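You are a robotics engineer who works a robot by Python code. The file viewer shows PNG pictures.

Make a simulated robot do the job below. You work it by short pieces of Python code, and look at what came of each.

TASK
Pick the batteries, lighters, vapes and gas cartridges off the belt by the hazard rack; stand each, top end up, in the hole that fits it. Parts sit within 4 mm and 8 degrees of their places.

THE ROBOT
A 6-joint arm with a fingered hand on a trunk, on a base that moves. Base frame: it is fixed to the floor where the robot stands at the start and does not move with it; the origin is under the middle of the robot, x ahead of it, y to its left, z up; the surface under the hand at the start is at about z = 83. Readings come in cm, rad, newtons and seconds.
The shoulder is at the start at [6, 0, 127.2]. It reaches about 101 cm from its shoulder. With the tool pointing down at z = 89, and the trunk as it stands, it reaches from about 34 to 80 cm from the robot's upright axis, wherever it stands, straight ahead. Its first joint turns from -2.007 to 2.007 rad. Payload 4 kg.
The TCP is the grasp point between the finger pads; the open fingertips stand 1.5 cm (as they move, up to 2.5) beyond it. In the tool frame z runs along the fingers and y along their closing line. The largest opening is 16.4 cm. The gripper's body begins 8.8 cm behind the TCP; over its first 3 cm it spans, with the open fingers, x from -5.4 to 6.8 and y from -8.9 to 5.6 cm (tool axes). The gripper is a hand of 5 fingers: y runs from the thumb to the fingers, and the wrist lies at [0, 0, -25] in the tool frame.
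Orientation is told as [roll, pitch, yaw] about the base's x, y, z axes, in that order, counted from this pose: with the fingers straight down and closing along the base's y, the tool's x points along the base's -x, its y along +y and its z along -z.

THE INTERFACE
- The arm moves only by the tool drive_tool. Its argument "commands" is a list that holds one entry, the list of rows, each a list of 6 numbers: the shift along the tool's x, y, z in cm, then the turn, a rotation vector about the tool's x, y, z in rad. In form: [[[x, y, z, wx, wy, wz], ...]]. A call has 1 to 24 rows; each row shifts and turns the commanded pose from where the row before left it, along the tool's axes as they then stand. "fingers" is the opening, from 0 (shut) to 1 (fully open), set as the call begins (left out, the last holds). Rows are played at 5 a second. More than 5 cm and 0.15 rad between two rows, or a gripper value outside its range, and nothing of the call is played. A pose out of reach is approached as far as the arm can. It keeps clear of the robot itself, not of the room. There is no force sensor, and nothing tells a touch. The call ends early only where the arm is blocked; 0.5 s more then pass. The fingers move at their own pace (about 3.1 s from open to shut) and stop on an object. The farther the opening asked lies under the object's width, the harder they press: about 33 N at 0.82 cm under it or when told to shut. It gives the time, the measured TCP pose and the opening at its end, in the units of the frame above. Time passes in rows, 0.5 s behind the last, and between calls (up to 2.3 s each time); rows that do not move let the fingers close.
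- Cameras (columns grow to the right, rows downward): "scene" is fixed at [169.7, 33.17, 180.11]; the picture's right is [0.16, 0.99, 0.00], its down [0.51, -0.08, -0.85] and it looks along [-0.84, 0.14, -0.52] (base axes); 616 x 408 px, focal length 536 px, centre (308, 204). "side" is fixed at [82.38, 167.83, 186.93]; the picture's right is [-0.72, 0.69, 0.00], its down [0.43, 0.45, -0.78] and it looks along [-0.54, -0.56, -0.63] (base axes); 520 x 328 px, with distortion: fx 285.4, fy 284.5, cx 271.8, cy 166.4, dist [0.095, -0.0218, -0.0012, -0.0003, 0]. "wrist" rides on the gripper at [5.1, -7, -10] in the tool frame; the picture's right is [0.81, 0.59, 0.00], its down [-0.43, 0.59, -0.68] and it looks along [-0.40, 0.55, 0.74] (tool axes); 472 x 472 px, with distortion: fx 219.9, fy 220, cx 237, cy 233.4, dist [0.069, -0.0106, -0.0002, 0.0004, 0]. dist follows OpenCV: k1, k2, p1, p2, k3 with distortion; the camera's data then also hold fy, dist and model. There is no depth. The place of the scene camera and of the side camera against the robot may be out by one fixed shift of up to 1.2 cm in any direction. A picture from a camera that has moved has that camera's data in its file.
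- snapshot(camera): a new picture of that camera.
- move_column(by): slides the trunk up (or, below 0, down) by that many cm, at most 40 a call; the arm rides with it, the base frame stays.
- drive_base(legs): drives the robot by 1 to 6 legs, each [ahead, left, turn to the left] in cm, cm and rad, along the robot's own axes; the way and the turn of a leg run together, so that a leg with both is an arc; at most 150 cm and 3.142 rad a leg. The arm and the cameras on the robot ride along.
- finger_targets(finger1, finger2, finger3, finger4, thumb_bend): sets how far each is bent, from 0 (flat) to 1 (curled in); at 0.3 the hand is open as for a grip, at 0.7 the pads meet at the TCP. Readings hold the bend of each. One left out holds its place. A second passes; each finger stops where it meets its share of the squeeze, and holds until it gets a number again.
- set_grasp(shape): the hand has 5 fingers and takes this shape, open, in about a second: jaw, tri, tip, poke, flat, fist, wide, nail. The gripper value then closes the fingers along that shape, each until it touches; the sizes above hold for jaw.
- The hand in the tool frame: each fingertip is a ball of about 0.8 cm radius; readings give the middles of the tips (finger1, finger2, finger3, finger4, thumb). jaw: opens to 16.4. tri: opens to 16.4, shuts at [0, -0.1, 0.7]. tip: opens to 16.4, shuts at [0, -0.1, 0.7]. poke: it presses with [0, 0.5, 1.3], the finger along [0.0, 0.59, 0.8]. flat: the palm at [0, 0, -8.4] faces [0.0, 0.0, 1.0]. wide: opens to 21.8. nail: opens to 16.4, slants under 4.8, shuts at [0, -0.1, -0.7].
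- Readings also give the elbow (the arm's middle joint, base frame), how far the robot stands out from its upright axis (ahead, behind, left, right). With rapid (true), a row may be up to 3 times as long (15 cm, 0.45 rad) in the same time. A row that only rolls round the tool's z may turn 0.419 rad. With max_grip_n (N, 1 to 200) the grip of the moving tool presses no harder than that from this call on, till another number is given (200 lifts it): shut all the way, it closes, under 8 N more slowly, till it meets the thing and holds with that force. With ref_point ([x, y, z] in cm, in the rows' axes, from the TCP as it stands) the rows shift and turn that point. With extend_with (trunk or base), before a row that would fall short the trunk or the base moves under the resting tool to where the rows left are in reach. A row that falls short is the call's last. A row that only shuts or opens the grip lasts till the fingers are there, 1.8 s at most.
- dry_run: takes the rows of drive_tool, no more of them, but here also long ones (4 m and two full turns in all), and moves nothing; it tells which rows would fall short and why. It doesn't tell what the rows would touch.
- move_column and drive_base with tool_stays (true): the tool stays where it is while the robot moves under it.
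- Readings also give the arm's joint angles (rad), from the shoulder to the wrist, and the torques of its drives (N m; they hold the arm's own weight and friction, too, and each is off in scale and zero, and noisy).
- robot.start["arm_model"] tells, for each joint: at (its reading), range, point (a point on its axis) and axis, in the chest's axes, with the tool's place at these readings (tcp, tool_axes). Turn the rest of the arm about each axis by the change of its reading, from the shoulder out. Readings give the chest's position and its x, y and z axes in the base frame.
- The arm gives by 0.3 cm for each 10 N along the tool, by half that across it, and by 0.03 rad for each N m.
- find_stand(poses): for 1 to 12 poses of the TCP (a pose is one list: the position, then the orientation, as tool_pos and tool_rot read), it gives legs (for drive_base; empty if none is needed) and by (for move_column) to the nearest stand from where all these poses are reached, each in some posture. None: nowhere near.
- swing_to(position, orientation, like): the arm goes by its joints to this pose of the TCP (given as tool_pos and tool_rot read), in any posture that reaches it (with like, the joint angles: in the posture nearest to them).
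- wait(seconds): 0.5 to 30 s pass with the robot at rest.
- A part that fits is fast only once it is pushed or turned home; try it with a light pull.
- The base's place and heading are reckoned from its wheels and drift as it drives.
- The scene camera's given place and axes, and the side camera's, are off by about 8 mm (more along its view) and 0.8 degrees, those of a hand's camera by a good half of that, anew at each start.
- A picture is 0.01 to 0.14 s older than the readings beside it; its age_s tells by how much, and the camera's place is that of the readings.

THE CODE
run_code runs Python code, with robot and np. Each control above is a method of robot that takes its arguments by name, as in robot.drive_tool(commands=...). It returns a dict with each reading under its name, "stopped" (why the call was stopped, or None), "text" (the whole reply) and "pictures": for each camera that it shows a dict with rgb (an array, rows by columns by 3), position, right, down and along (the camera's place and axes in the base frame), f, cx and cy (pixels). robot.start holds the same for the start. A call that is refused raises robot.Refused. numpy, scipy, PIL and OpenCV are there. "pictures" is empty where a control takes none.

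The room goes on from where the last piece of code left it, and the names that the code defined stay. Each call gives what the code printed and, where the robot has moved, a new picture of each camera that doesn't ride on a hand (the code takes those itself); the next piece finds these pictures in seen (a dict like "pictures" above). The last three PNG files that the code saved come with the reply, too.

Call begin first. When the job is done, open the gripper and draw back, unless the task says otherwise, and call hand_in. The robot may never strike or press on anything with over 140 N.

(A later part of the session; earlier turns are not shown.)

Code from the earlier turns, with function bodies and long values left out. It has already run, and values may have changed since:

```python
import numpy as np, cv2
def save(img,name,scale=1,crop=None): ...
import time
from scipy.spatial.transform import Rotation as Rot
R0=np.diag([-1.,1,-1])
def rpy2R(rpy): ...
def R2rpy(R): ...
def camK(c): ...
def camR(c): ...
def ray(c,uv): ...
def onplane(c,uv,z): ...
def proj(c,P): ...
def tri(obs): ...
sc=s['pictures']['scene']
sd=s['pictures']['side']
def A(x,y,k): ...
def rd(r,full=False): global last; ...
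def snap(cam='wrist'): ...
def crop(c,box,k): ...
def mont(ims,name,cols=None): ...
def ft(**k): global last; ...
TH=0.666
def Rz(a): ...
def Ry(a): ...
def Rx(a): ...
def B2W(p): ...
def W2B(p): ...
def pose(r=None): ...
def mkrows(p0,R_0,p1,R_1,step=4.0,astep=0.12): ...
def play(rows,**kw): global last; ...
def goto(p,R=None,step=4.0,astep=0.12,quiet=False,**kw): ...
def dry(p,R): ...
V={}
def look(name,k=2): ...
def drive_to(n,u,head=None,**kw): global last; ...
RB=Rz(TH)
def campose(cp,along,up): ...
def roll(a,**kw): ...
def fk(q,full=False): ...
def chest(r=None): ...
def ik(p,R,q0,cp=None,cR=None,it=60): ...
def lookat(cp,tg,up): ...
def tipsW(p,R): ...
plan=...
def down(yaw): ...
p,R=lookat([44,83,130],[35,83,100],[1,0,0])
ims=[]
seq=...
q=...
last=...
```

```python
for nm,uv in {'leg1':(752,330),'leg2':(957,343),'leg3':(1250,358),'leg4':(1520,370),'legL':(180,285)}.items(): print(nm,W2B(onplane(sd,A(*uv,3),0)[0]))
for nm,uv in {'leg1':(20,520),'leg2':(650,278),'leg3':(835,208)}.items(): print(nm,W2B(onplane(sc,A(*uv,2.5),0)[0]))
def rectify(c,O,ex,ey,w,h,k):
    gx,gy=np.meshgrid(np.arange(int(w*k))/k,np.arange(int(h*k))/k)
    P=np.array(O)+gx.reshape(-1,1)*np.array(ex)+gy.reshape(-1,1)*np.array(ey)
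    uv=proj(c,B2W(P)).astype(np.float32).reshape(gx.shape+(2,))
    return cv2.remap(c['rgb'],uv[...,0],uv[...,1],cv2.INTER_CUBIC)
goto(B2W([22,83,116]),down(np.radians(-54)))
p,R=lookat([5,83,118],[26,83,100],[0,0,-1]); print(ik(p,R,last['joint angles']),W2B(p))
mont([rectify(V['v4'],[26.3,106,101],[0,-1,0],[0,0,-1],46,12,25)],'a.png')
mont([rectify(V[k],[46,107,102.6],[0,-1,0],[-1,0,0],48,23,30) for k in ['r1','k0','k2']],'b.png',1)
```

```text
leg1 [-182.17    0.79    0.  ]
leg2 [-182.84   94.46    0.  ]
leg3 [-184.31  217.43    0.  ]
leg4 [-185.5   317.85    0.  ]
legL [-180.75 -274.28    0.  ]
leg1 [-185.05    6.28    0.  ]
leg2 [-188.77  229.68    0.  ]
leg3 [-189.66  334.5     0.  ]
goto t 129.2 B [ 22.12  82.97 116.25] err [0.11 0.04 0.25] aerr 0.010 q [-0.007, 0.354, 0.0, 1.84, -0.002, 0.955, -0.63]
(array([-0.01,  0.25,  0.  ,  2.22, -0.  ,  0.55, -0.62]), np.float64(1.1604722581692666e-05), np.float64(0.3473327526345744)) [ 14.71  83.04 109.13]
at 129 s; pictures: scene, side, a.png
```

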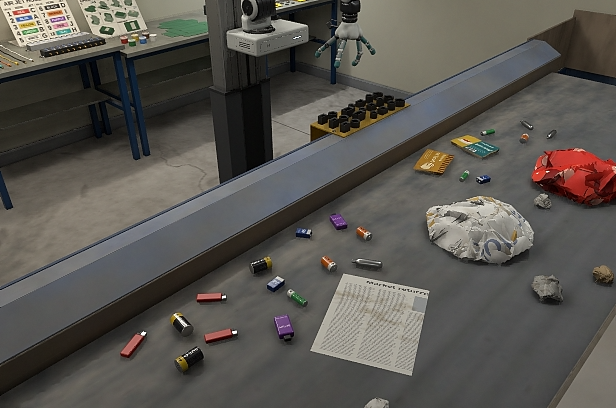

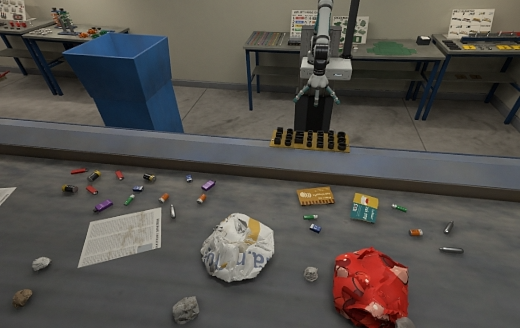

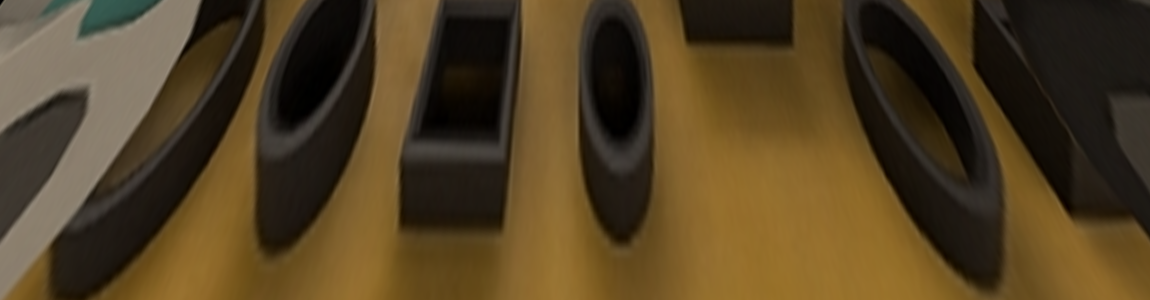

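```python
def T(obs): 
    P,res=tri([(V[k],uv) for k,uv in obs]); return W2B(P),res
print('farleft',T([('r1',A(318,554,3)),('k0',(179,197)),('v1',(677-472,29)),('v2',(1252-944,36)),('k5',(616-472,646-472))]))
print('nearleft',T([('k0',(177,312)),('v2',(1061-944,33)),('k5',(603-472,779-472))]))
print('farright',T([('k2',(1257-944,199)),('v5',(521-472,557-472))]))
p,R=lookat([2,83,120],[24,83,97],[0,0,-1]); print(W2B(p),tipsW(p,R)[:,2],W2B(tipsW(p,R))[:,0])
goto(p,R);last=robot.wait(seconds=0.7);a=look('f0',2)
mont([a[::-1,::-1]],'a.png')
```

```text
farleft (array([ 40.34, 102.37,  96.58]), [array([-0.4,  0.7]), array([-0.6,  0.5]), array([ 0.7, -0.8]), array([2.2, 1. ]), array([0.8, 0.9])])
nearleft (array([ 23.4 , 102.57,  96.05]), [array([0.4, 0.9]), array([ 0.2, -0.3]), array([-0.3, -0.9])])
farright (array([39.95, 59.74, 95.92]), [array([-0.6,  0.1]), array([-1.1, -0.7])])
[ 10.79  83.04 110.21] [111.47 111.38 109.56 111.32 111.35] [ 1.03 14.42 13.68 14.3   1.14]
goto t 130.6 B [ 10.81  83.1  110.26] err [-0.01  0.06  0.05] aerr 0.010 q [-0.005, 0.185, 0.0, 2.267, 0.007, 0.661, -0.634]
at 131 s; pictures: scene, side, a.png
```

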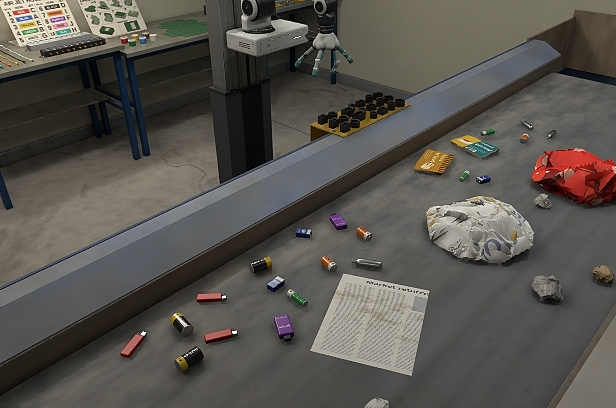

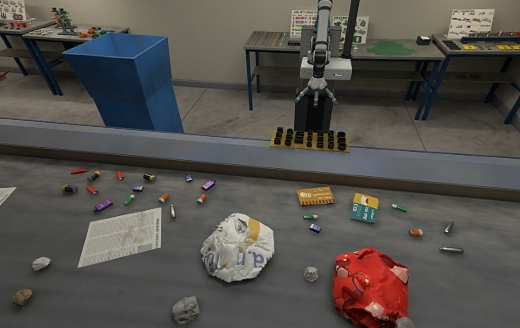

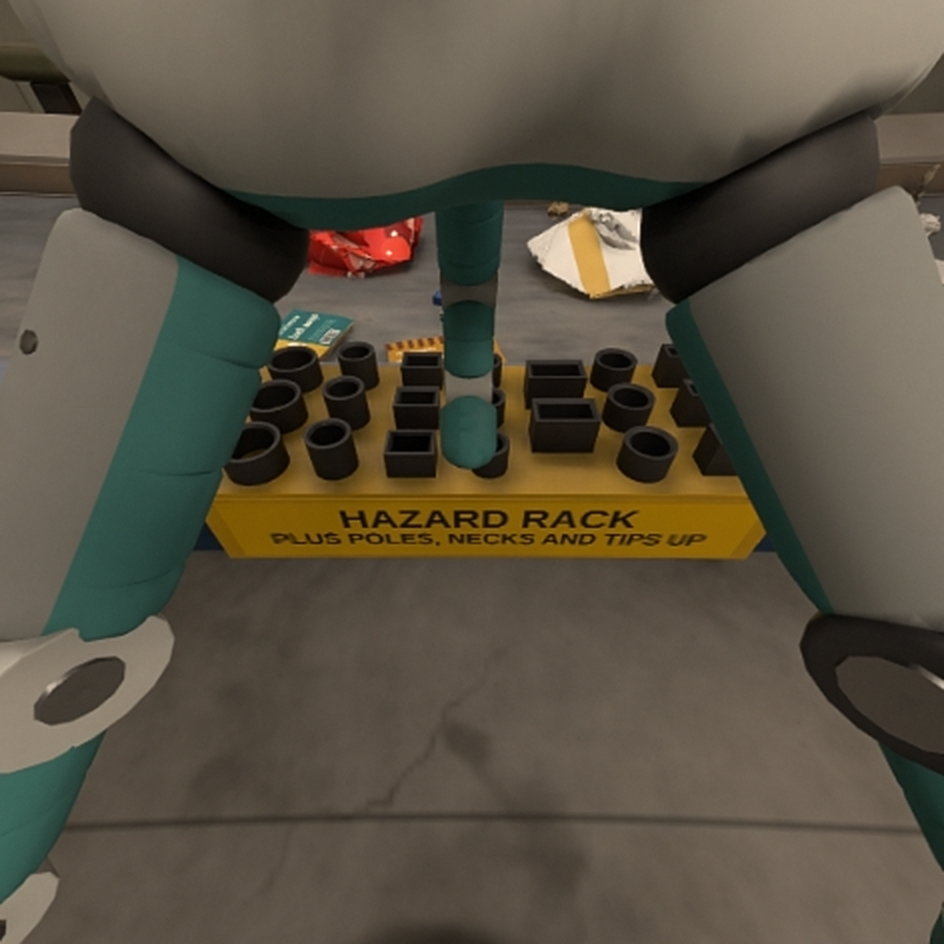

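```python
mont([rectify(V[k],[42,104,98.6],[0,-1,0],[-1,0,0],46,20,30) for k in ['r1','k2']],'b.png',1)
mont([rectify(V[k],[42,104,96.2],[0,-1,0],[-1,0,0],46,20,30) for k in ['r1','k2']],'a.png',1)
```

```text
at 131 s; pictures: b.png, a.png
```

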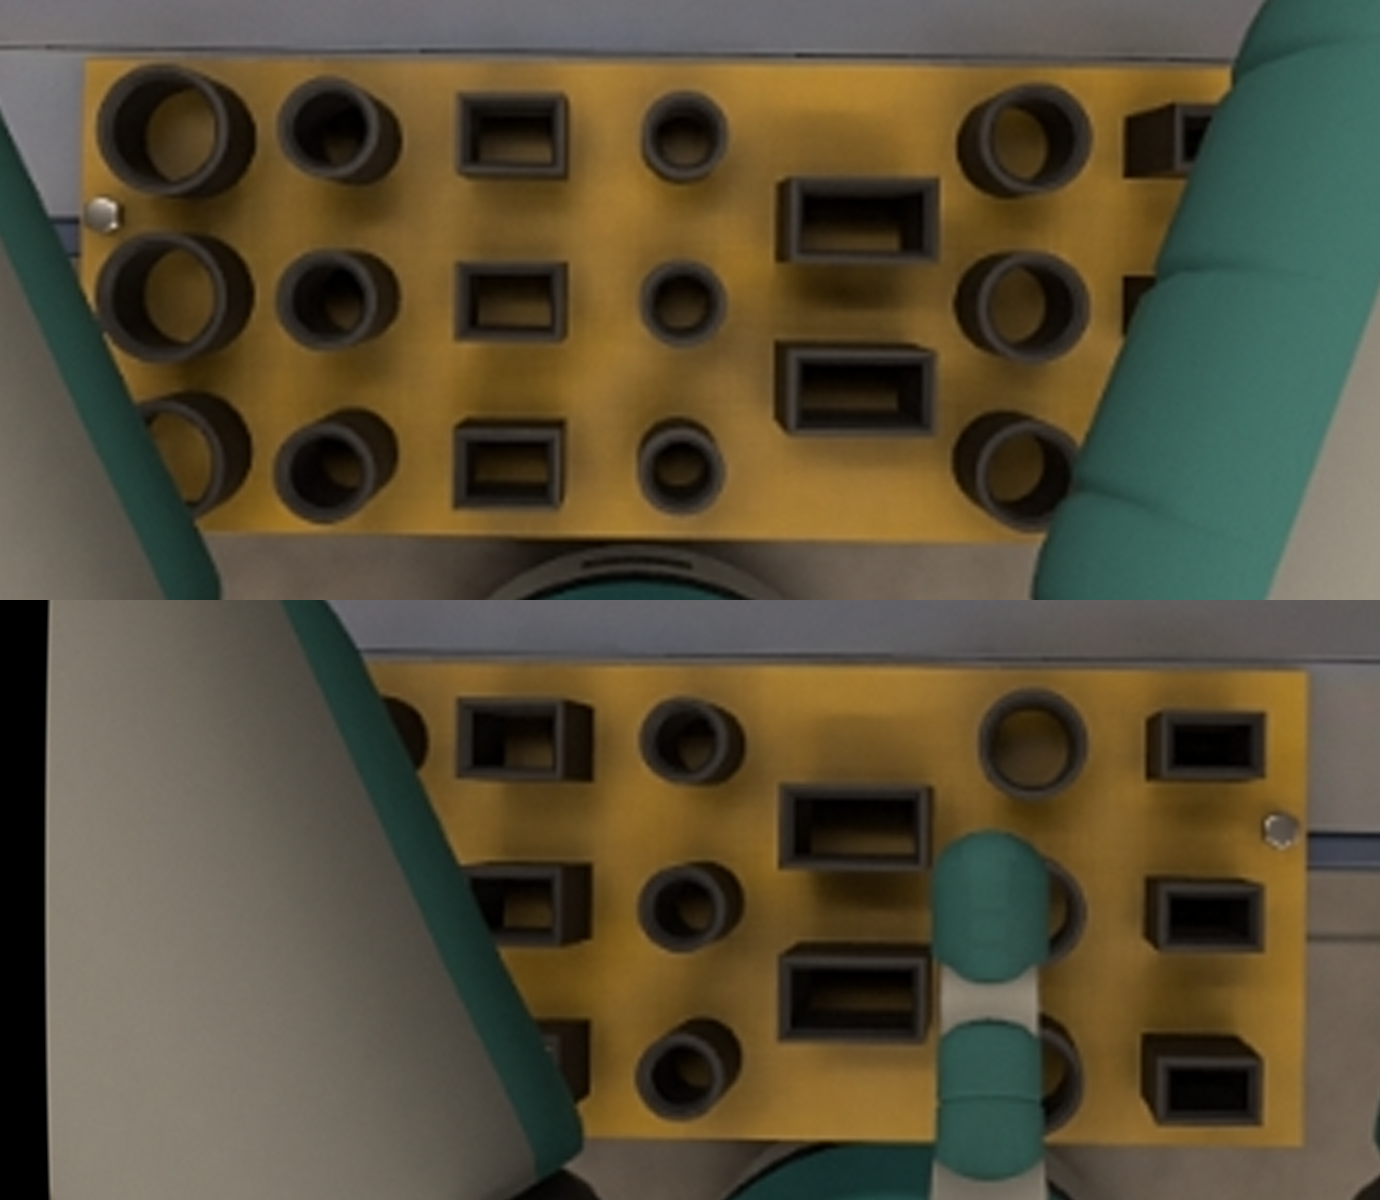

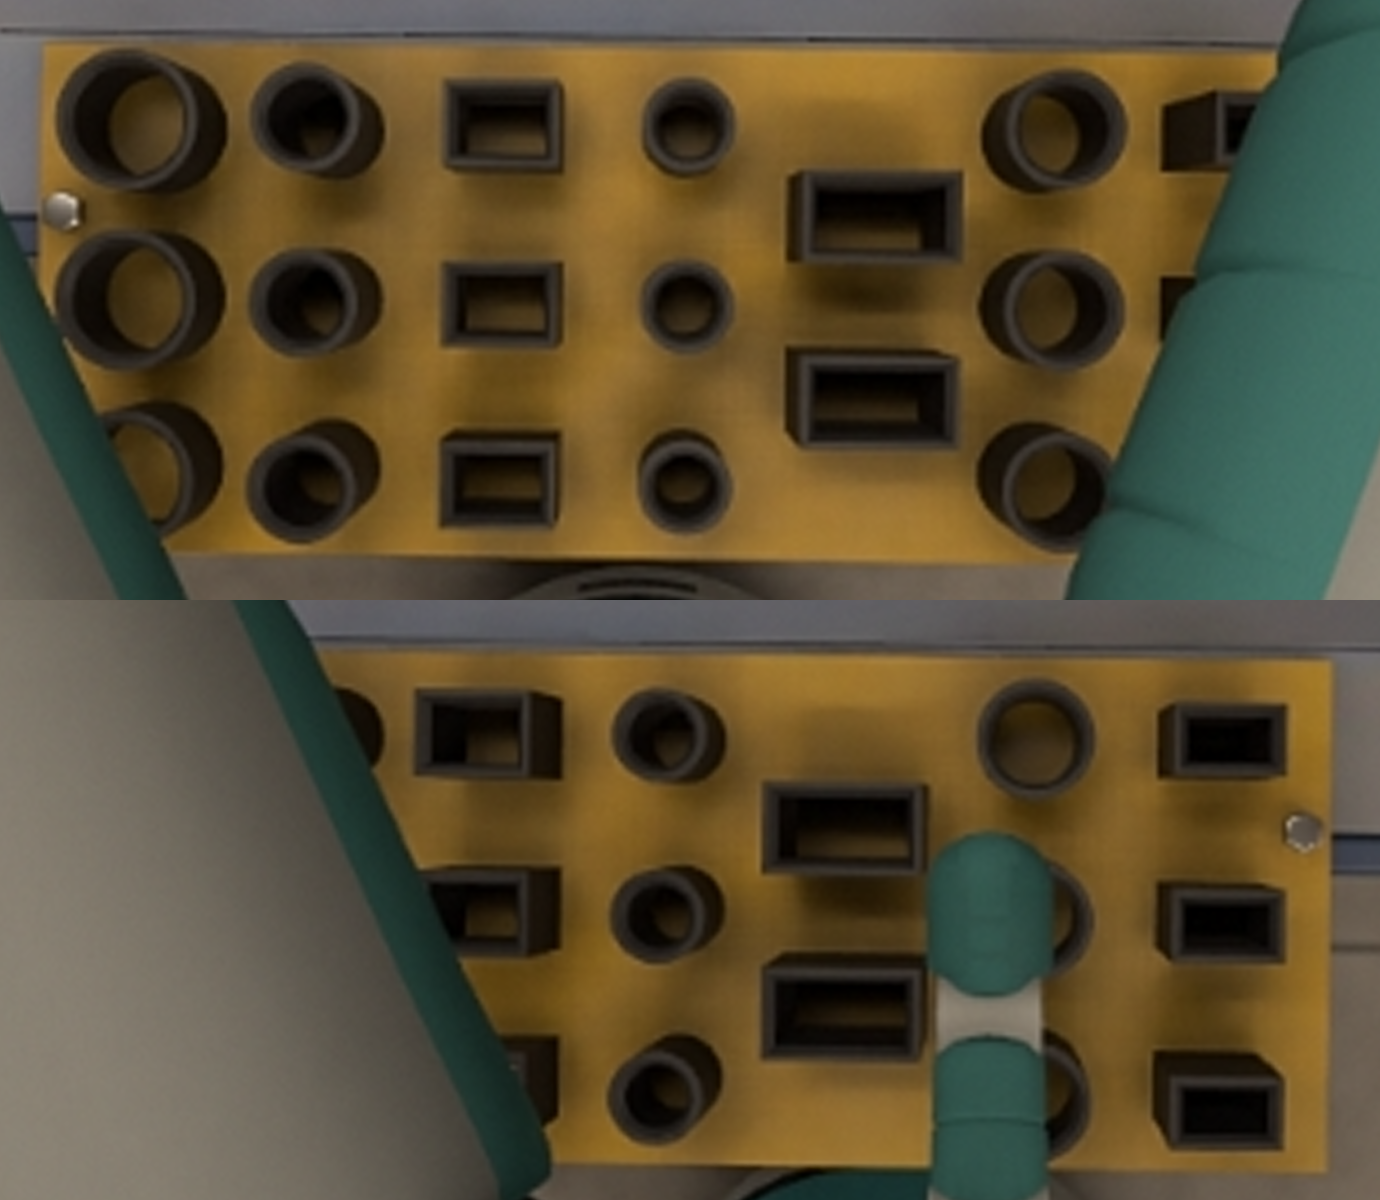

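```python
from scipy.optimize import least_squares
from scipy.ndimage import map_coordinates, gaussian_filter
COLS=['D','G','N','A','V','C','L']
G={'du':5.8,'dn':5.5,'pn0':-8.45,'pn1':8.45,'pu0':-21.4,'pu1':21.4,
 'Da':2.2,'Ga':1.6,'Aa':1.4,'Ca':1.8,'Na':1.33,'Nb':1.8,'Va':1.4,'Vb':2.5,'La':1.15,'Lb':1.75,
 'Dh':2.5,'Gh':3.2,'Nh':2.2,'Ah':2.5,'Vh':3.0,'Ch':2.2,'Lh':3.0}
GK=list(G)
def sockets(G):
    S=[]
    for i,k in enumerate(COLS):
        for j,r in enumerate([-0.5,0.5] if k=='V' else [-1,0,1]):
            S.append((k,j,r*G['dn'],(3-i)*G['du'],G[k+'a'],G.get(k+'b'),G[k+'h']))
    return S
def hit_sockets(G,o,d):
    # o (3,), d (N,3) in rack frame -> index of nearest socket hit, -1 none
    best=np.full(len(d),np.inf);idx=np.full(len(d),-1)
    for i,(k,j,x,y,a,b,h) in enumerate(sockets(G)):
        t0=(h-o[2])/d[:,2];t1=(0-o[2])/d[:,2];lo=np.minimum(t0,t1);hi=np.maximum(t0,t1)
        ox,oy=o[0]-x,o[1]-y
        if b is None:
            A_=d[:,0]**2+d[:,1]**2+1e-12;B_=ox*d[:,0]+oy*d[:,1];D_=B_**2-A_*(ox*ox+oy*oy-a*a);sq=np.sqrt(np.maximum(D_,0))
            lo=np.maximum(lo,(-B_-sq)/A_);hi=np.where(D_>0,np.minimum(hi,(-B_+sq)/A_),-np.inf)
        else:
            for oo,dd,e in((ox,d[:,0],a),(oy,d[:,1],b)):
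                ta=(-e-oo)/(dd+1e-12);tb=(e-oo)/(dd+1e-12);lo=np.maximum(lo,np.minimum(ta,tb));hi=np.minimum(hi,np.maximum(ta,tb))
        m=(lo<hi)&(lo>0)&(lo<best);best[m]=lo[m];idx[m]=i
    return idx
def edge_desc(G,o):
    # rows: socket idx, cx, cy, cz (unit coords), tangent
    E=[]
    for i,(k,j,x,y,a,b,h) in enumerate(sockets(G)):
        if b is None:
            for an in np.arange(0,2*np.pi,2*np.pi/20):
                for z in(0,1):E.append((i,np.cos(an),np.sin(an),z,-np.sin(an),np.cos(an),0))
            dd=np.hypot(o[0]-x,o[1]-y)
            if dd>a*1.5:
                a0=np.arctan2(o[1]-y,o[0]-x);da=np.arccos(a/dd)
                for an in(a0+da,a0-da):
                    for z in(.25,.5,.75):E.append((i,np.cos(an),np.sin(an),z,0,0,1))
        else:
            for sg in(-1,1):
                for z in(0,1):
                    for t in(-.7,-.35,0,.35,.7):E.append((i,sg,t,z,0,1,0))
                    for t in(-.55,0,.55):E.append((i,t,sg,z,1,0,0))
                for s2 in(-1,1):
                    for z in(.25,.5,.75):E.append((i,sg,s2,z,0,0,1))
    for sg in(0,1):
        for t in np.linspace(.02,.98,45):E.append((20,sg,t,0,0,1,0))
        for t in np.linspace(.04,.96,20):E.append((20,t,sg,0,1,0,0))
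    return np.array(E,float)
def edge_pts(G,E):
    tab=np.array([(x,y,a,a if b is None else b,h) for k,j,x,y,a,b,h in sockets(G)]+[(G['pn0'],G['pu0'],G['pn1']-G['pn0'],G['pu1']-G['pu0'],0)])
    t=tab[E[:,0].astype(int)]
    return np.c_[t[:,0]+E[:,1]*t[:,2],t[:,1]+E[:,2]*t[:,3],E[:,3]*t[:,4]]
def mkcam(c,p,R):
    return {'position':p,'right':R[:,0],'down':R[:,1],'along':R[:,2],'f':c['f'],'fy':c['fy'],'cx':c['cx'],'cy':c['cy'],'dist':c['dist'],'rgb':c['rgb']}
HE=np.zeros(6)
PCT0=np.mean([c['tR'].T@(c['position']-c['tp']) for c in V.values()],0)
RCT0=Rot.from_matrix(np.array([c['tR'].T@camR(c) for c in V.values()])).mean().as_matrix()
def handeye(he=None):
    he=HE if he is None else he
    return PCT0+he[:3],RCT0@Rot.from_rotvec(he[3:]).as_matrix()
def toolpose(c):
    R=camR(c)@RCT0.T; return c['position']-R@PCT0,R
def rackT(rp): return B2W(rp[:3]),Rz(TH+rp[3])@(Rot.from_rotvec([rp[4],rp[5],0]).as_matrix() if len(rp)>4 else np.eye(3))
def camrack(c,rp,he=None,dv=None):
    tp,tR=toolpose(c)
    if dv is not None: tp=tp+dv[:3];tR=Rot.from_rotvec(dv[3:]).as_matrix()@tR
    pc,Rc=handeye(he);o,Rr=rackT(rp)
    return mkcam(c,Rr.T@(tp+tR@pc-o),Rr.T@tR@Rc)
def samp(im,uv): return map_coordinates(im,[uv[...,1],uv[...,0]],order=1,mode='nearest')
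def isyellow(rgb):
    r,g,b=[rgb[...,i].astype(float) for i in range(3)]
    return (r>40)&(b<0.55*r)&(g>0.6*r)&(g<0.88*r)
def find_edges(cam,G,rng=3.0,mask=None):
    o=cam['position'];E=edge_desc(G,o);P=edge_pts(G,E)
    Q=(P-o)@camR(cam);ok=(Q[:,2]>2)&(np.hypot(Q[:,0],Q[:,1])<1.6*Q[:,2]);E=E[ok];P=P[ok]
    uv=proj(cam,P);t=proj(cam,P+0.05*E[:,4:7])-uv;t/=np.linalg.norm(t,axis=1)[:,None]+1e-12;nr=np.c_[-t[:,1],t[:,0]]
    ok=(uv>6).all(1)&(uv<465).all(1);E,P,uv,nr=E[ok],P[ok],uv[ok],nr[ok]
    def cls(uv):
        d=ray(cam,uv);i=hit_sockets(G,o,d);X=o+d*(-o[2]/d[:,2])[:,None]
        onp=(d[:,2]<0)&(X[:,0]>G['pn0'])&(X[:,0]<G['pn1'])&(X[:,1]>G['pu0'])&(X[:,1]<G['pu1'])
        return np.where(i>=0,i,np.where(onp,-1,20))
    a1,a2,b1,b2=cls(uv+.6*nr),cls(uv+2.5*nr),cls(uv-.6*nr),cls(uv-2.5*nr);i=E[:,0]
    pos=(a1==-1)&(a2==-1)&(b1==i)&(b2==i);neg=(b1==-1)&(b2==-1)&(a1==i)&(a2==i)
    nr[neg]*=-1;ok=pos|neg
    if o[0]<G['pn0']+.3: ok&=~((i==20)&(E[:,1]==0)&(E[:,5]==1))
    ok&=~((i==20)&(E[:,4]==1)&(((E[:,2]==0)&(o[1]<G['pu0']))|((E[:,2]==1)&(o[1]>G['pu1']))))
    E,uv,nr=E[ok],uv[ok],nr[ok]
    im=cam['rgb'].astype(float);Y=gaussian_filter(im[...,0]-im[...,2],0.6)
    ss=np.arange(-rng,rng+.01,.25);U=uv[:,None,:]+ss[None,:,None]*nr[:,None,:]
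    g=samp(Y,U+.5*nr[:,None,:])-samp(Y,U-.5*nr[:,None,:]);g=gaussian_filter(g,(0,1.5))
    k=g.argmax(1);kk=np.clip(k,1,len(ss)-2);ar=np.arange(len(k));y0,y1,y2=g[ar,kk-1],g[ar,kk],g[ar,kk+1]
    sb=ss[kk]+.25*np.clip(.5*(y0-y2)/(y0-2*y1+y2-1e-9),-1,1);m=uv+sb[:,None]*nr
    co=np.stack([samp(im[...,j],m+2*nr) for j in range(3)],-1);ci=np.stack([samp(im[...,j],m-2*nr) for j in range(3)],-1)
    ok=(k==kk)&(y1>6)&isyellow(co)&(ci[:,1]<ci[:,0]+8)&((ci.max(1)<85)|(E[:,0]==20))
    if mask is not None: ok&=samp(mask.astype(float),m)<0.01
    return E[ok],m[ok],nr[ok]
RP=np.array([31.9,81.2,96.2,-0.01,0,0])
names=['r1']+['k%d'%i for i in range(7)]+['v%d'%i for i in range(7)]+['f0']
DV={k:np.zeros(6) for k in names}
def calib(rng,free=True):
    global RP,HE,G
    ed={k:find_edges(camrack(V[k],RP,HE,DV[k]),G,rng) for k in names}
    def unp(x): return x[:6],x[6:12],dict(zip(GK,x[12:12+len(GK)])),x[12+len(GK):].reshape(-1,6)
    x0=np.r_[RP,HE,[G[k] for k in GK],np.ravel([DV[k] for k in names])];g0=np.array([G[k] for k in GK])
    def f(x,parts=False):
        rp,he,g,dv=unp(x);r=[]
        for k,d in zip(names,dv):
            E,m,nr=ed[k];e=((proj(camrack(V[k],rp,he,d),edge_pts(g,E))-m)*nr).sum(1)/0.5
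            r.append(e if parts else np.sign(e)*np.sqrt(2*np.log1p(e*e/2)))
        if parts:return r
        return np.concatenate(r+[(dv/np.array([.06]*3+[.002]*3)).ravel(),he/np.array([.4]*3+[.008]*3),rp[4:]/.003,(x[12:12+len(GK)]-g0)/0.3])
    sol=least_squares(f,x0,x_scale='jac',max_nfev=8)
    RP,HE,G,dv=unp(sol.x)
    for k,d in zip(names,dv):DV[k]=d
    print('n',[len(ed[k][0]) for k in names],'rms',np.array([np.median(np.abs(e))*.5 for e in f(sol.x,True)]))
    return sol
t0=time.time()
for rng in (4,3,2): sol=calib(rng);print(time.time()-t0)
np.set_printoptions(precision=3)
print(RP,HE);print({k:round(v,2) for k,v in G.items()});print(np.array([DV[k] for k in names]))
```

```text
n [571, 360, 450, 402, 475, 455, 389, 428, 433, 472, 463, 458, 431, 413, 400, 250] rms [0.09 0.1  0.13 0.11 0.1  0.12 0.11 0.11 0.24 0.13 0.13 0.09 0.1  0.13 0.82 0.1 ]
9.295300006866455
n [566, 356, 456, 395, 472, 461, 392, 429, 485, 471, 476, 463, 448, 442, 465, 262] rms [0.08 0.09 0.11 0.1  0.09 0.09 0.08 0.1  0.14 0.1  0.11 0.09 0.1  0.1  0.11 0.11]
17.08045482635498
n [565, 356, 454, 394, 472, 462, 391, 429, 483, 470, 476, 462, 447, 442, 463, 260] rms [0.08 0.09 0.11 0.09 0.09 0.09 0.08 0.1  0.14 0.1  0.11 0.09 0.09 0.1  0.1  0.11]
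23.14205026626587
[31.561 81.26  96.75  -0.012 -0.     0.002] [ 0.267 -0.119 -0.513 -0.001 -0.007  0.002]
{'du': np.float64(5.83), 'dn': np.float64(5.63), 'pn0': np.float64(-8.52), 'pn1': np.float64(8.54), 'pu0': np.float64(-21.57), 'pu1': np.float64(21.57), 'Da': np.float64(2.2), 'Ga': np.float64(1.64), 'Aa': np.float64(1.45), 'Ca': np.float64(1.84), 'Na': np.float64(1.35), 'Nb': np.float64(1.79), 'Va': np.float64(1.4), 'Vb': np.float64(2.39), 'La': np.float64(1.09), 'Lb': np.float64(1.69), 'Dh': np.float64(2.37), 'Gh': np.float64(3.18), 'Nh': np.float64(2.4), 'Ah': np.float64(2.37), 'Vh': np.float64(3.2), 'Ch': np.float64(2.38), 'Lh': np.float64(3.22)}
[[-0.043 -0.124 -0.035 -0.001  0.001  0.001]
 [-0.007  0.072  0.067  0.     0.001 -0.002]
 [ 0.029  0.118 -0.024  0.001  0.001 -0.   ]
 [ 0.093 -0.06  -0.044 -0.001 -0.001  0.001]
 [-0.116  0.012  0.027 -0.001  0.001 -0.001]
 [ 0.074  0.009 -0.004  0.    -0.    -0.001]
 [ 0.012 -0.042  0.078 -0.     0.    -0.001]
 [-0.05   0.006 -0.012  0.001  0.    -0.   ]
 [ 0.055 -0.003  0.033 -0.    -0.     0.001]
 [ 0.01  -0.033  0.008 -0.001  0.001 -0.   ]
 [-0.048  0.059 -0.056  0.002  0.002  0.   ]
 [-0.014 -0.036 -0.088 -0.    -0.     0.001]
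 [-0.002 -0.078  0.026 -0.    -0.001 -0.001]
 [-0.041 -0.003  0.065 -0.     0.     0.001]
 [-0.051  0.035 -0.01  -0.001 -0.    -0.   ]
 [ 0.1    0.069 -0.032  0.    -0.001  0.001]]
at 131 s; pictures: none, as the robot has not moved
```

```python
def rect2(cam,O,ex,ey,w,h,k,gain=1):
    gx,gy=np.meshgrid(np.arange(int(w*k))/k,np.arange(int(h*k))/k)
    P=np.array(O)+gx.reshape(-1,1)*np.array(ex)+gy.reshape(-1,1)*np.array(ey)
    uv=proj(cam,P).astype(np.float32).reshape(gx.shape+(2,))
    return np.clip(cv2.remap(cam['rgb'],uv[...,0],uv[...,1],cv2.INTER_CUBIC).astype(float)*gain,0,255).astype(np.uint8)
SK={(k,j):(x,y,a,b,h) for k,j,x,y,a,b,h in sockets(G)}
ims=[]
for key,vw in [(('D',1),'v2'),(('G',1),'v3'),(('N',1),'k6'),(('A',1),'k4'),(('V',0),'v6'),(('C',1),'v6'),(('L',2),'v5'),(('L',1),'k2')]:
    x,y,a,b,h=SK[key];cam=camrack(V[vw],RP,HE,DV[vw])
    im=rect2(cam,[x+2.8,y+2.8,h],[0,-1,0],[-1,0,0],5.6,5.6,80,2.2)
    for t in np.arange(-2.5,2.6,.5):
        q=int((2.8+t)*80);cv2.line(im,(q,218),(q,230),(255,0,0),1);cv2.line(im,(218,q),(230,q),(255,0,0),1)
    ims.append(im)
mont(ims,'a.png',4)
```

```text
at 131 s; pictures: a.png
```

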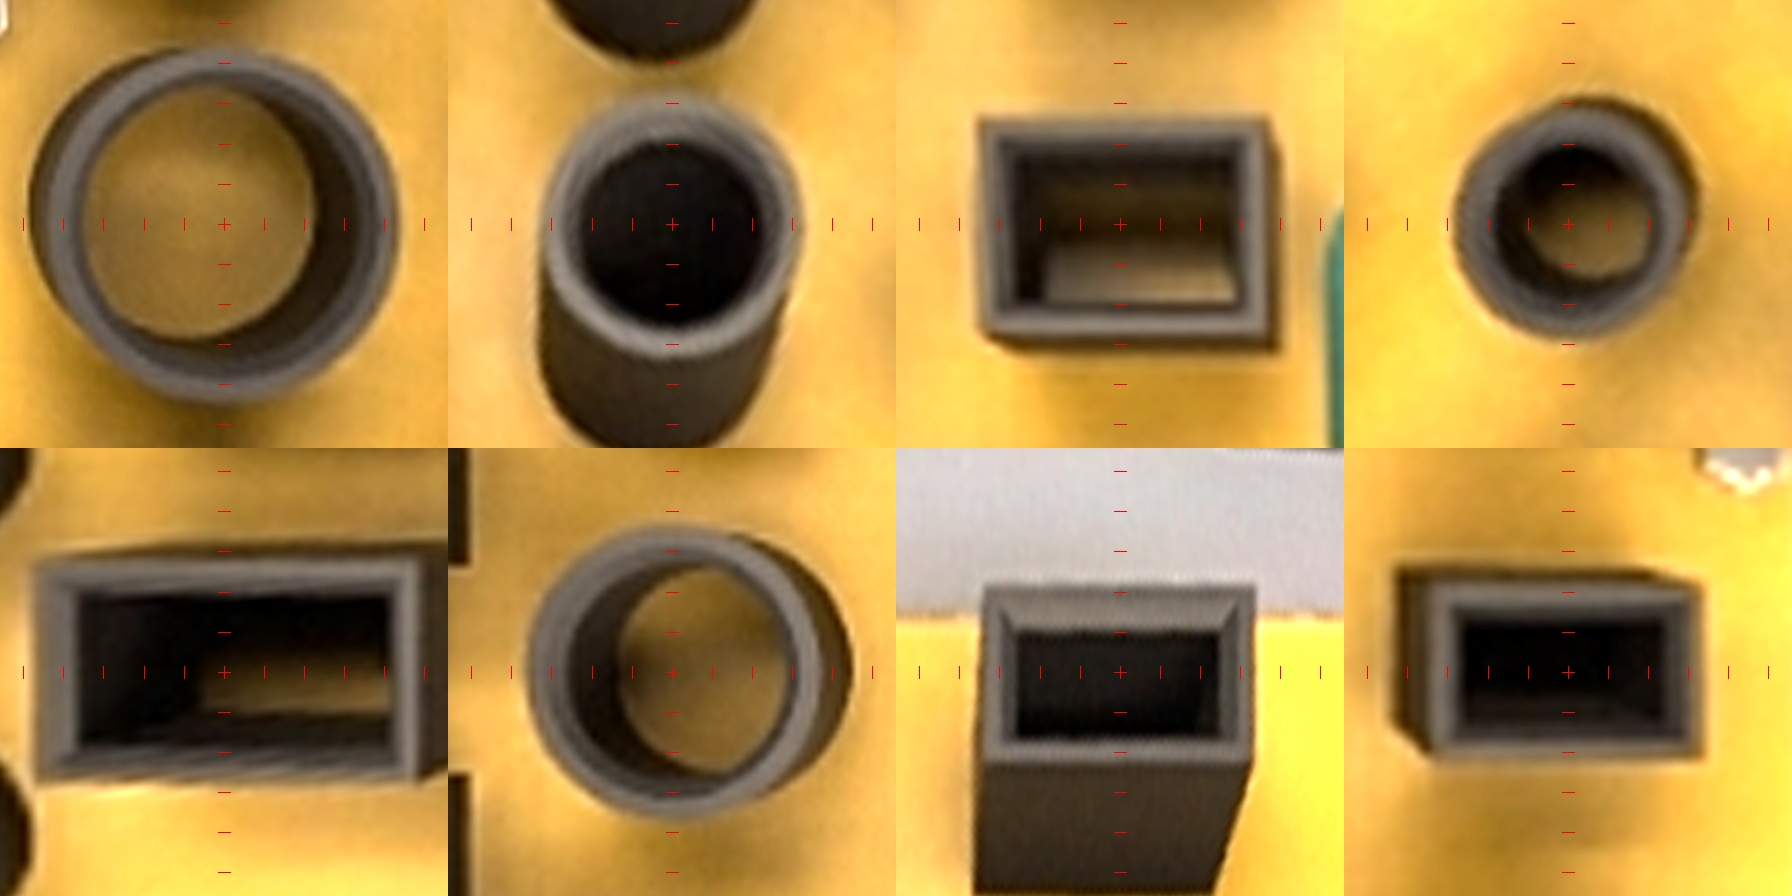

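```python
import pickle
pickle.dump((G,HE,RP,PCT0,RCT0),open('calib.pkl','wb'))
def camB(c):
    tp,tR=toolpose(c);pc,Rc=handeye();return mkcam(c,RB.T@(tp+tR@pc),RB.T@tR@Rc)
def camT(c):
    pc,Rc=handeye();return mkcam(c,pc,Rc)
goto(B2W([18,83,118]),down(np.radians(-54)))
drive_to(-6,125,TH)
ft(finger3=0);ft(finger3=0)
ims=[]
for i,(n,u) in enumerate([(58,140),(60,105)]):
    goto(B2W([n,u,116]),down(np.radians(-54)));last=robot.wait(seconds=0.5);look('b%d'%i,1)
    goto(B2W([n+8,u,104]),down(np.radians(-54)));last=robot.wait(seconds=0.5);ims.append(look('bb%d'%i,1.5))
    goto(B2W([n,u,112]))
mont(ims,'a.png')
```

```text
goto t 132.4 B [ 18.159  83.125 117.68 ] err [ 0.048  0.196 -0.32 ] aerr 0.005 q [-0.01, 0.232, 0.0, 1.969, -0.003, 0.942, -0.62]
drive t 135.8 None base B [ -6.192 124.807] head 0.659 tool B [ 46.513 124.955 117.67 ]
{'finger3': 0} t 137.0 None w 12.66 [0.0, 0.0, 0.32, 0.09, 0.0] [[11.56, -3.64, -1.45], [6.91, 9.52, -1.1], [-5.09, 7.05, 0.67], [-10.95, -3.57, -1.04], [0.0, -11.89, -1.32]]
{'finger3': 0} t 137.9 None w 12.67 [0.0, 0.0, 0.04, 0.09, 0.0] [[11.56, -3.64, -1.45], [6.91, 9.52, -1.1], [-6.92, 9.47, -0.98], [-10.95, -3.57, -1.04], [0.0, -11.89, -1.32]]
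goto t 139.4 B [ 58.276 140.054 116.22 ] err [0.183 0.213 0.22 ] aerr 0.009 q [-0.26, 0.595, 0.0, 1.466, -0.005, 1.082, -0.37]
goto t 141.3 B [ 65.68  140.252 103.98 ] err [-0.407  0.    -0.02 ] aerr 0.010 q [-0.232, 0.969, 0.0, 1.148, 0.009, 1.025, -0.414]
goto t 142.9 B [ 57.937 140.142 111.79 ] err [-0.137  0.073 -0.21 ] aerr 0.000 q [-0.258, 0.641, 0.0, 1.511, 0.009, 0.988, -0.387]
goto t 145.7 B [ 59.871 104.73  116.34 ] err [ 0.066 -0.292  0.34 ] aerr 0.006 q [0.312, 0.675, 0.0, 1.337, -0.003, 1.126, -0.944]
goto t 148.1 B [ 67.787 104.996 103.79 ] err [-0.165 -0.135 -0.21 ] aerr 0.003 q [0.278, 1.075, 0.0, 0.953, 0.003, 1.112, -0.913]
goto t 149.7 B [ 60.043 104.964 112.12 ] err [ 0.056 -0.002  0.12 ] aerr 0.002 q [0.312, 0.728, 0.0, 1.358, 0.003, 1.051, -0.948]
at 150 s; pictures: scene, side, a.png
```

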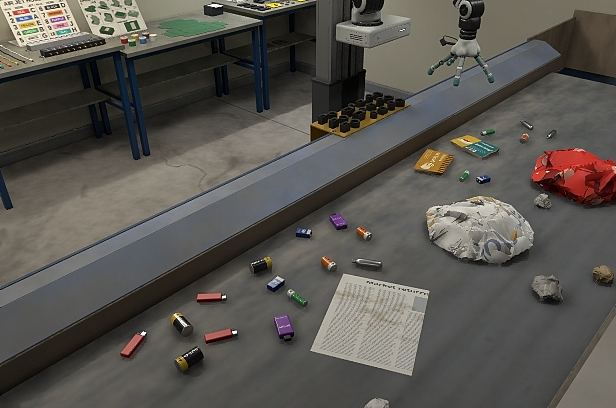

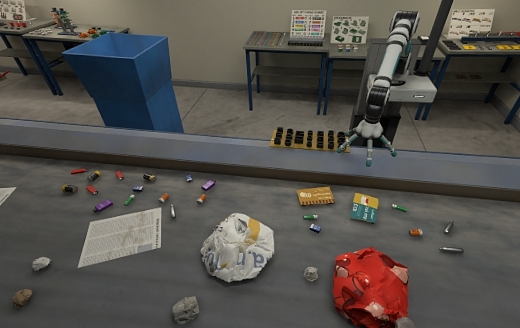

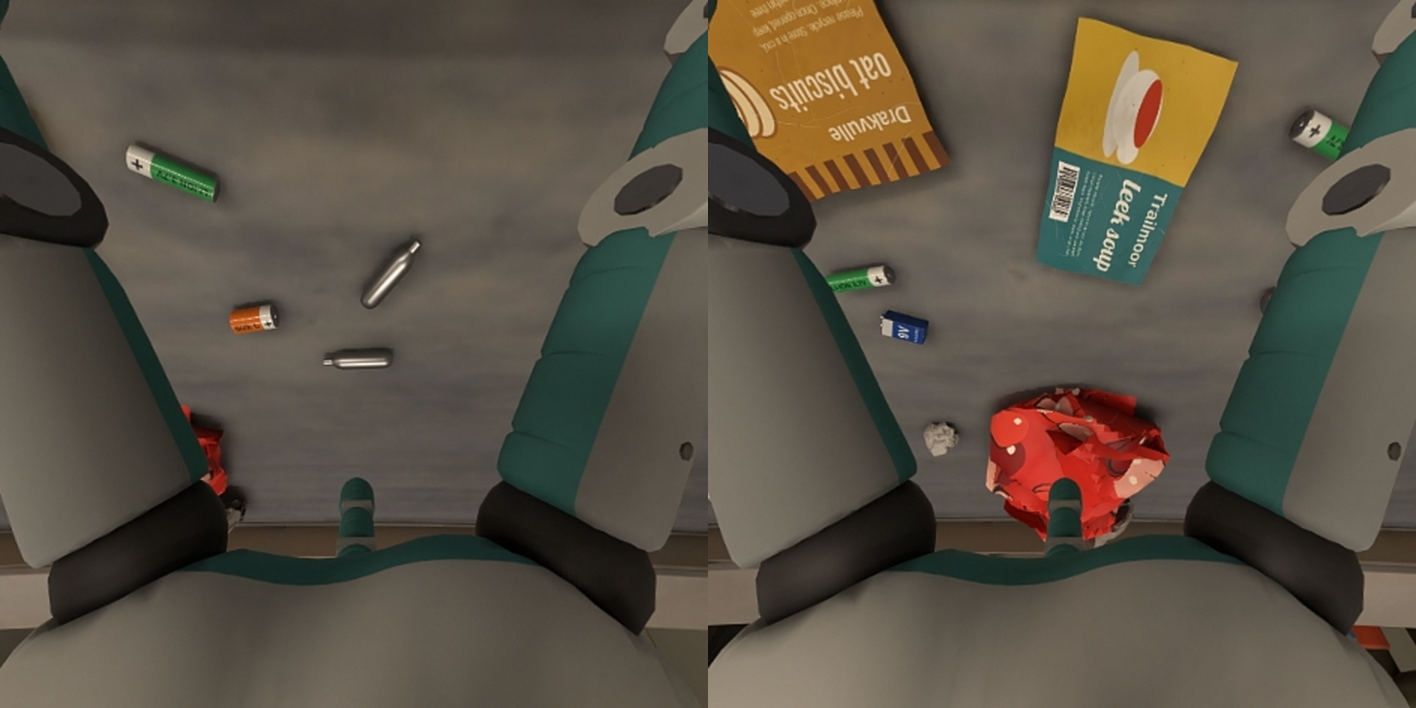

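```python
def ncc(a,b):
    a=a-a.mean();b=b-b.mean();return (a*b).sum()/np.sqrt((a*a).sum()*(b*b).sum())
def sweep(k1,k2,O,w,h):
    c1,c2=camB(V[k1]),camB(V[k2]);out=[]
    zs=np.arange(81,86,.1)
    for z in zs:
        a=rect2(c1,[O[0],O[1],z],[0,-1,0],[-1,0,0],w,h,6).astype(float).mean(2);b=rect2(c2,[O[0],O[1],z],[0,-1,0],[-1,0,0],w,h,6).astype(float).mean(2)
        out.append(ncc(a-gaussian_filter(a,12),b-gaussian_filter(b,12)))
    return zs[np.argmax(out)],max(out)
print(sweep('b0','bb0',(70,152),15,12),sweep('b1','bb1',(70,115),12,12),sweep('b1','bb1',(63,100),10,6))
for k1,uv1,k2,uv2 in []: pass
mont([rect2(camB(V[k]),[95,165,83.9],[0,-1,0],[-1,0,0],90,55,9) for k in ['b0','b1']],'a.png')
# rim edge lines: intersect the planes seen from two camera heights
def rimline(obs):
    A_=[];b_=[]
    for k,uv in obs:
        c=camB(V[k]);d=ray(c,uv)[0];o=c['position'];nn=np.array([d[2],-d[0]]);nn/=np.linalg.norm(nn);A_.append(nn);b_.append(nn@o[[0,2]])
    return np.linalg.lstsq(np.array(A_),np.array(b_),rcond=None)[0]
print('inner edge',rimline([('r1',A(700,396,3)),('k1',(230,113)),('v0',(236,14)),('k6',(236,620-472))]))
print('ridge',rimline([('r1',A(700,552,3)),('k1',(230,187)),('v0',(236,143))]))
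```

```text
(np.float64(85.89999999999972), np.float64(0.8710580584799538)) (np.float64(84.79999999999978), np.float64(0.935737138485067)) (np.float64(84.5999999999998), np.float64(0.6576873305778228))
inner edge [51.306 89.983]
ridge [40.571 96.887]
at 150 s; pictures: a.png
```

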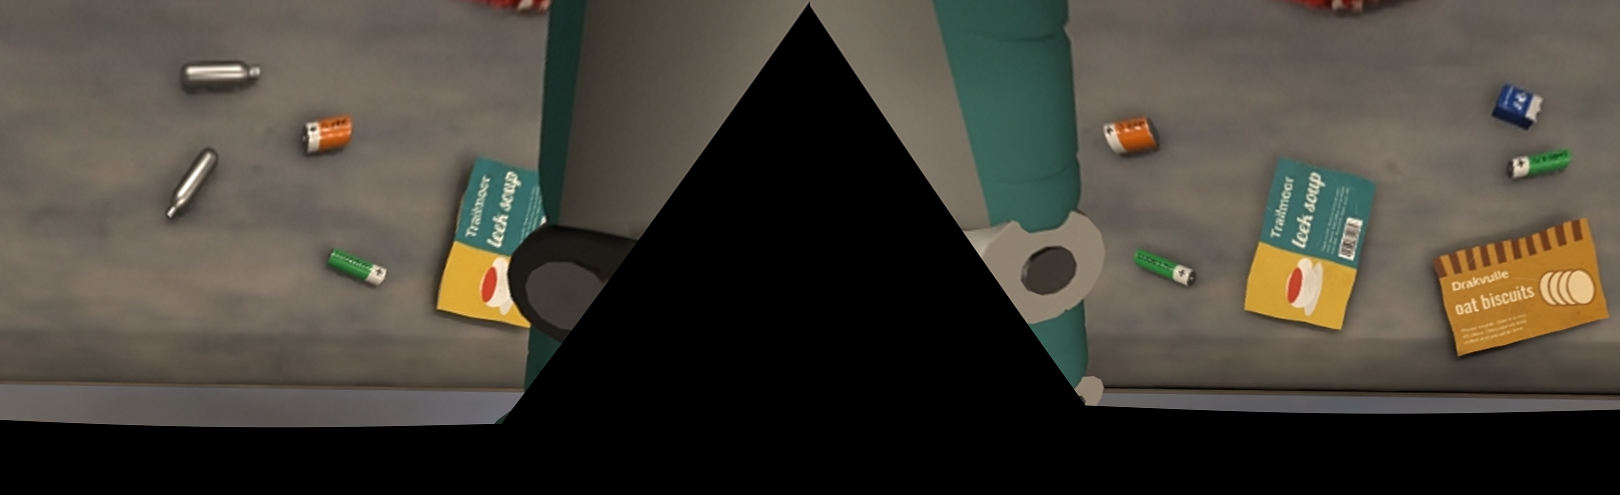

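```python
print(sweep('b0','b1',(73,135),18,6),sweep('b0','b1',(77,124),6,18),sweep('bb0','b1',(73,135),14,6))
def camdown(az): return down(np.radians(az-54))   # camera looks toward azimuth az (deg, belt frame)
def view_pose(n,u,az,z=93,back=3):
    return B2W([n-back*np.cos(np.radians(az)),u-back*np.sin(np.radians(az)),z]),camdown(az)
ims=[]
goto(B2W([64,122,104]))
for nm,(n,u,az,z) in {'A3a':(65.3,125.3,0,95),'A3b':(65.3,125.3,-90,93),'C3b':(79,128.6,-90,92),'C3a':(80,128.6,0,92),'G2a':(74.5,143.5,0,92),'G2b':(74.5,143.5,-70,92)}.items():
    p,R=view_pose(n,u,az,z,back=0 if nm=='A3a' else 3);q,e,m=ik(p,R,last['joint angles'])
    if e>1e-3 or m<0.02: print('skip',nm,q,e,m);continue
    goto(p,R);last=robot.wait(seconds=0.5);look(nm);ims.append(crop(V[nm],(127,60,347,280),2.2))
mont(ims,'a.png',3)
```

```text
(np.float64(83.49999999999986), np.float64(0.6372249422468818)) (np.float64(84.69999999999979), np.float64(0.880204603807936)) (np.float64(82.89999999999989), np.float64(0.6522637700231083))
goto t 151.7 B [ 64.021 122.021 103.89 ] err [ 0.004  0.029 -0.11 ] aerr 0.002 q [0.038, 0.871, 0.0, 1.333, 0.003, 0.937, -0.674]
goto t 152.8 B [ 65.326 125.332  95.22 ] err [0.001 0.041 0.22 ] aerr 0.003 q [-0.012, 1.054, 0.0, 1.237, 0.003, 0.85, -0.623]
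goto t 156.4 B [ 65.389 128.195  92.86 ] err [ 0.134 -0.028 -0.14 ] aerr 0.003 q [-0.058, 1.101, 0.0, 1.211, 0.0, 0.829, 0.991]
skip C3b [-0.095  1.725  0.     0.011 -0.001  1.402  1.03 ] 0.15654474938735963 -0.023909999999999987
skip C3a [-0.058  1.769  0.    -0.063 -0.001  1.431 -0.577] 0.08120908835430721 -0.09750193962924586
goto t 160.2 B [ 71.43  143.733  92.09 ] err [-0.2   0.14  0.09] aerr 0.004 q [-0.262, 1.457, 0.0, 0.531, 0.002, 1.152, -0.372]
skip G2b [-0.289  1.624  0.     0.211 -0.001  1.299  0.876] 0.08246069851423983 0.11513263187525258
at 161 s; pictures: scene, side, a.png
```

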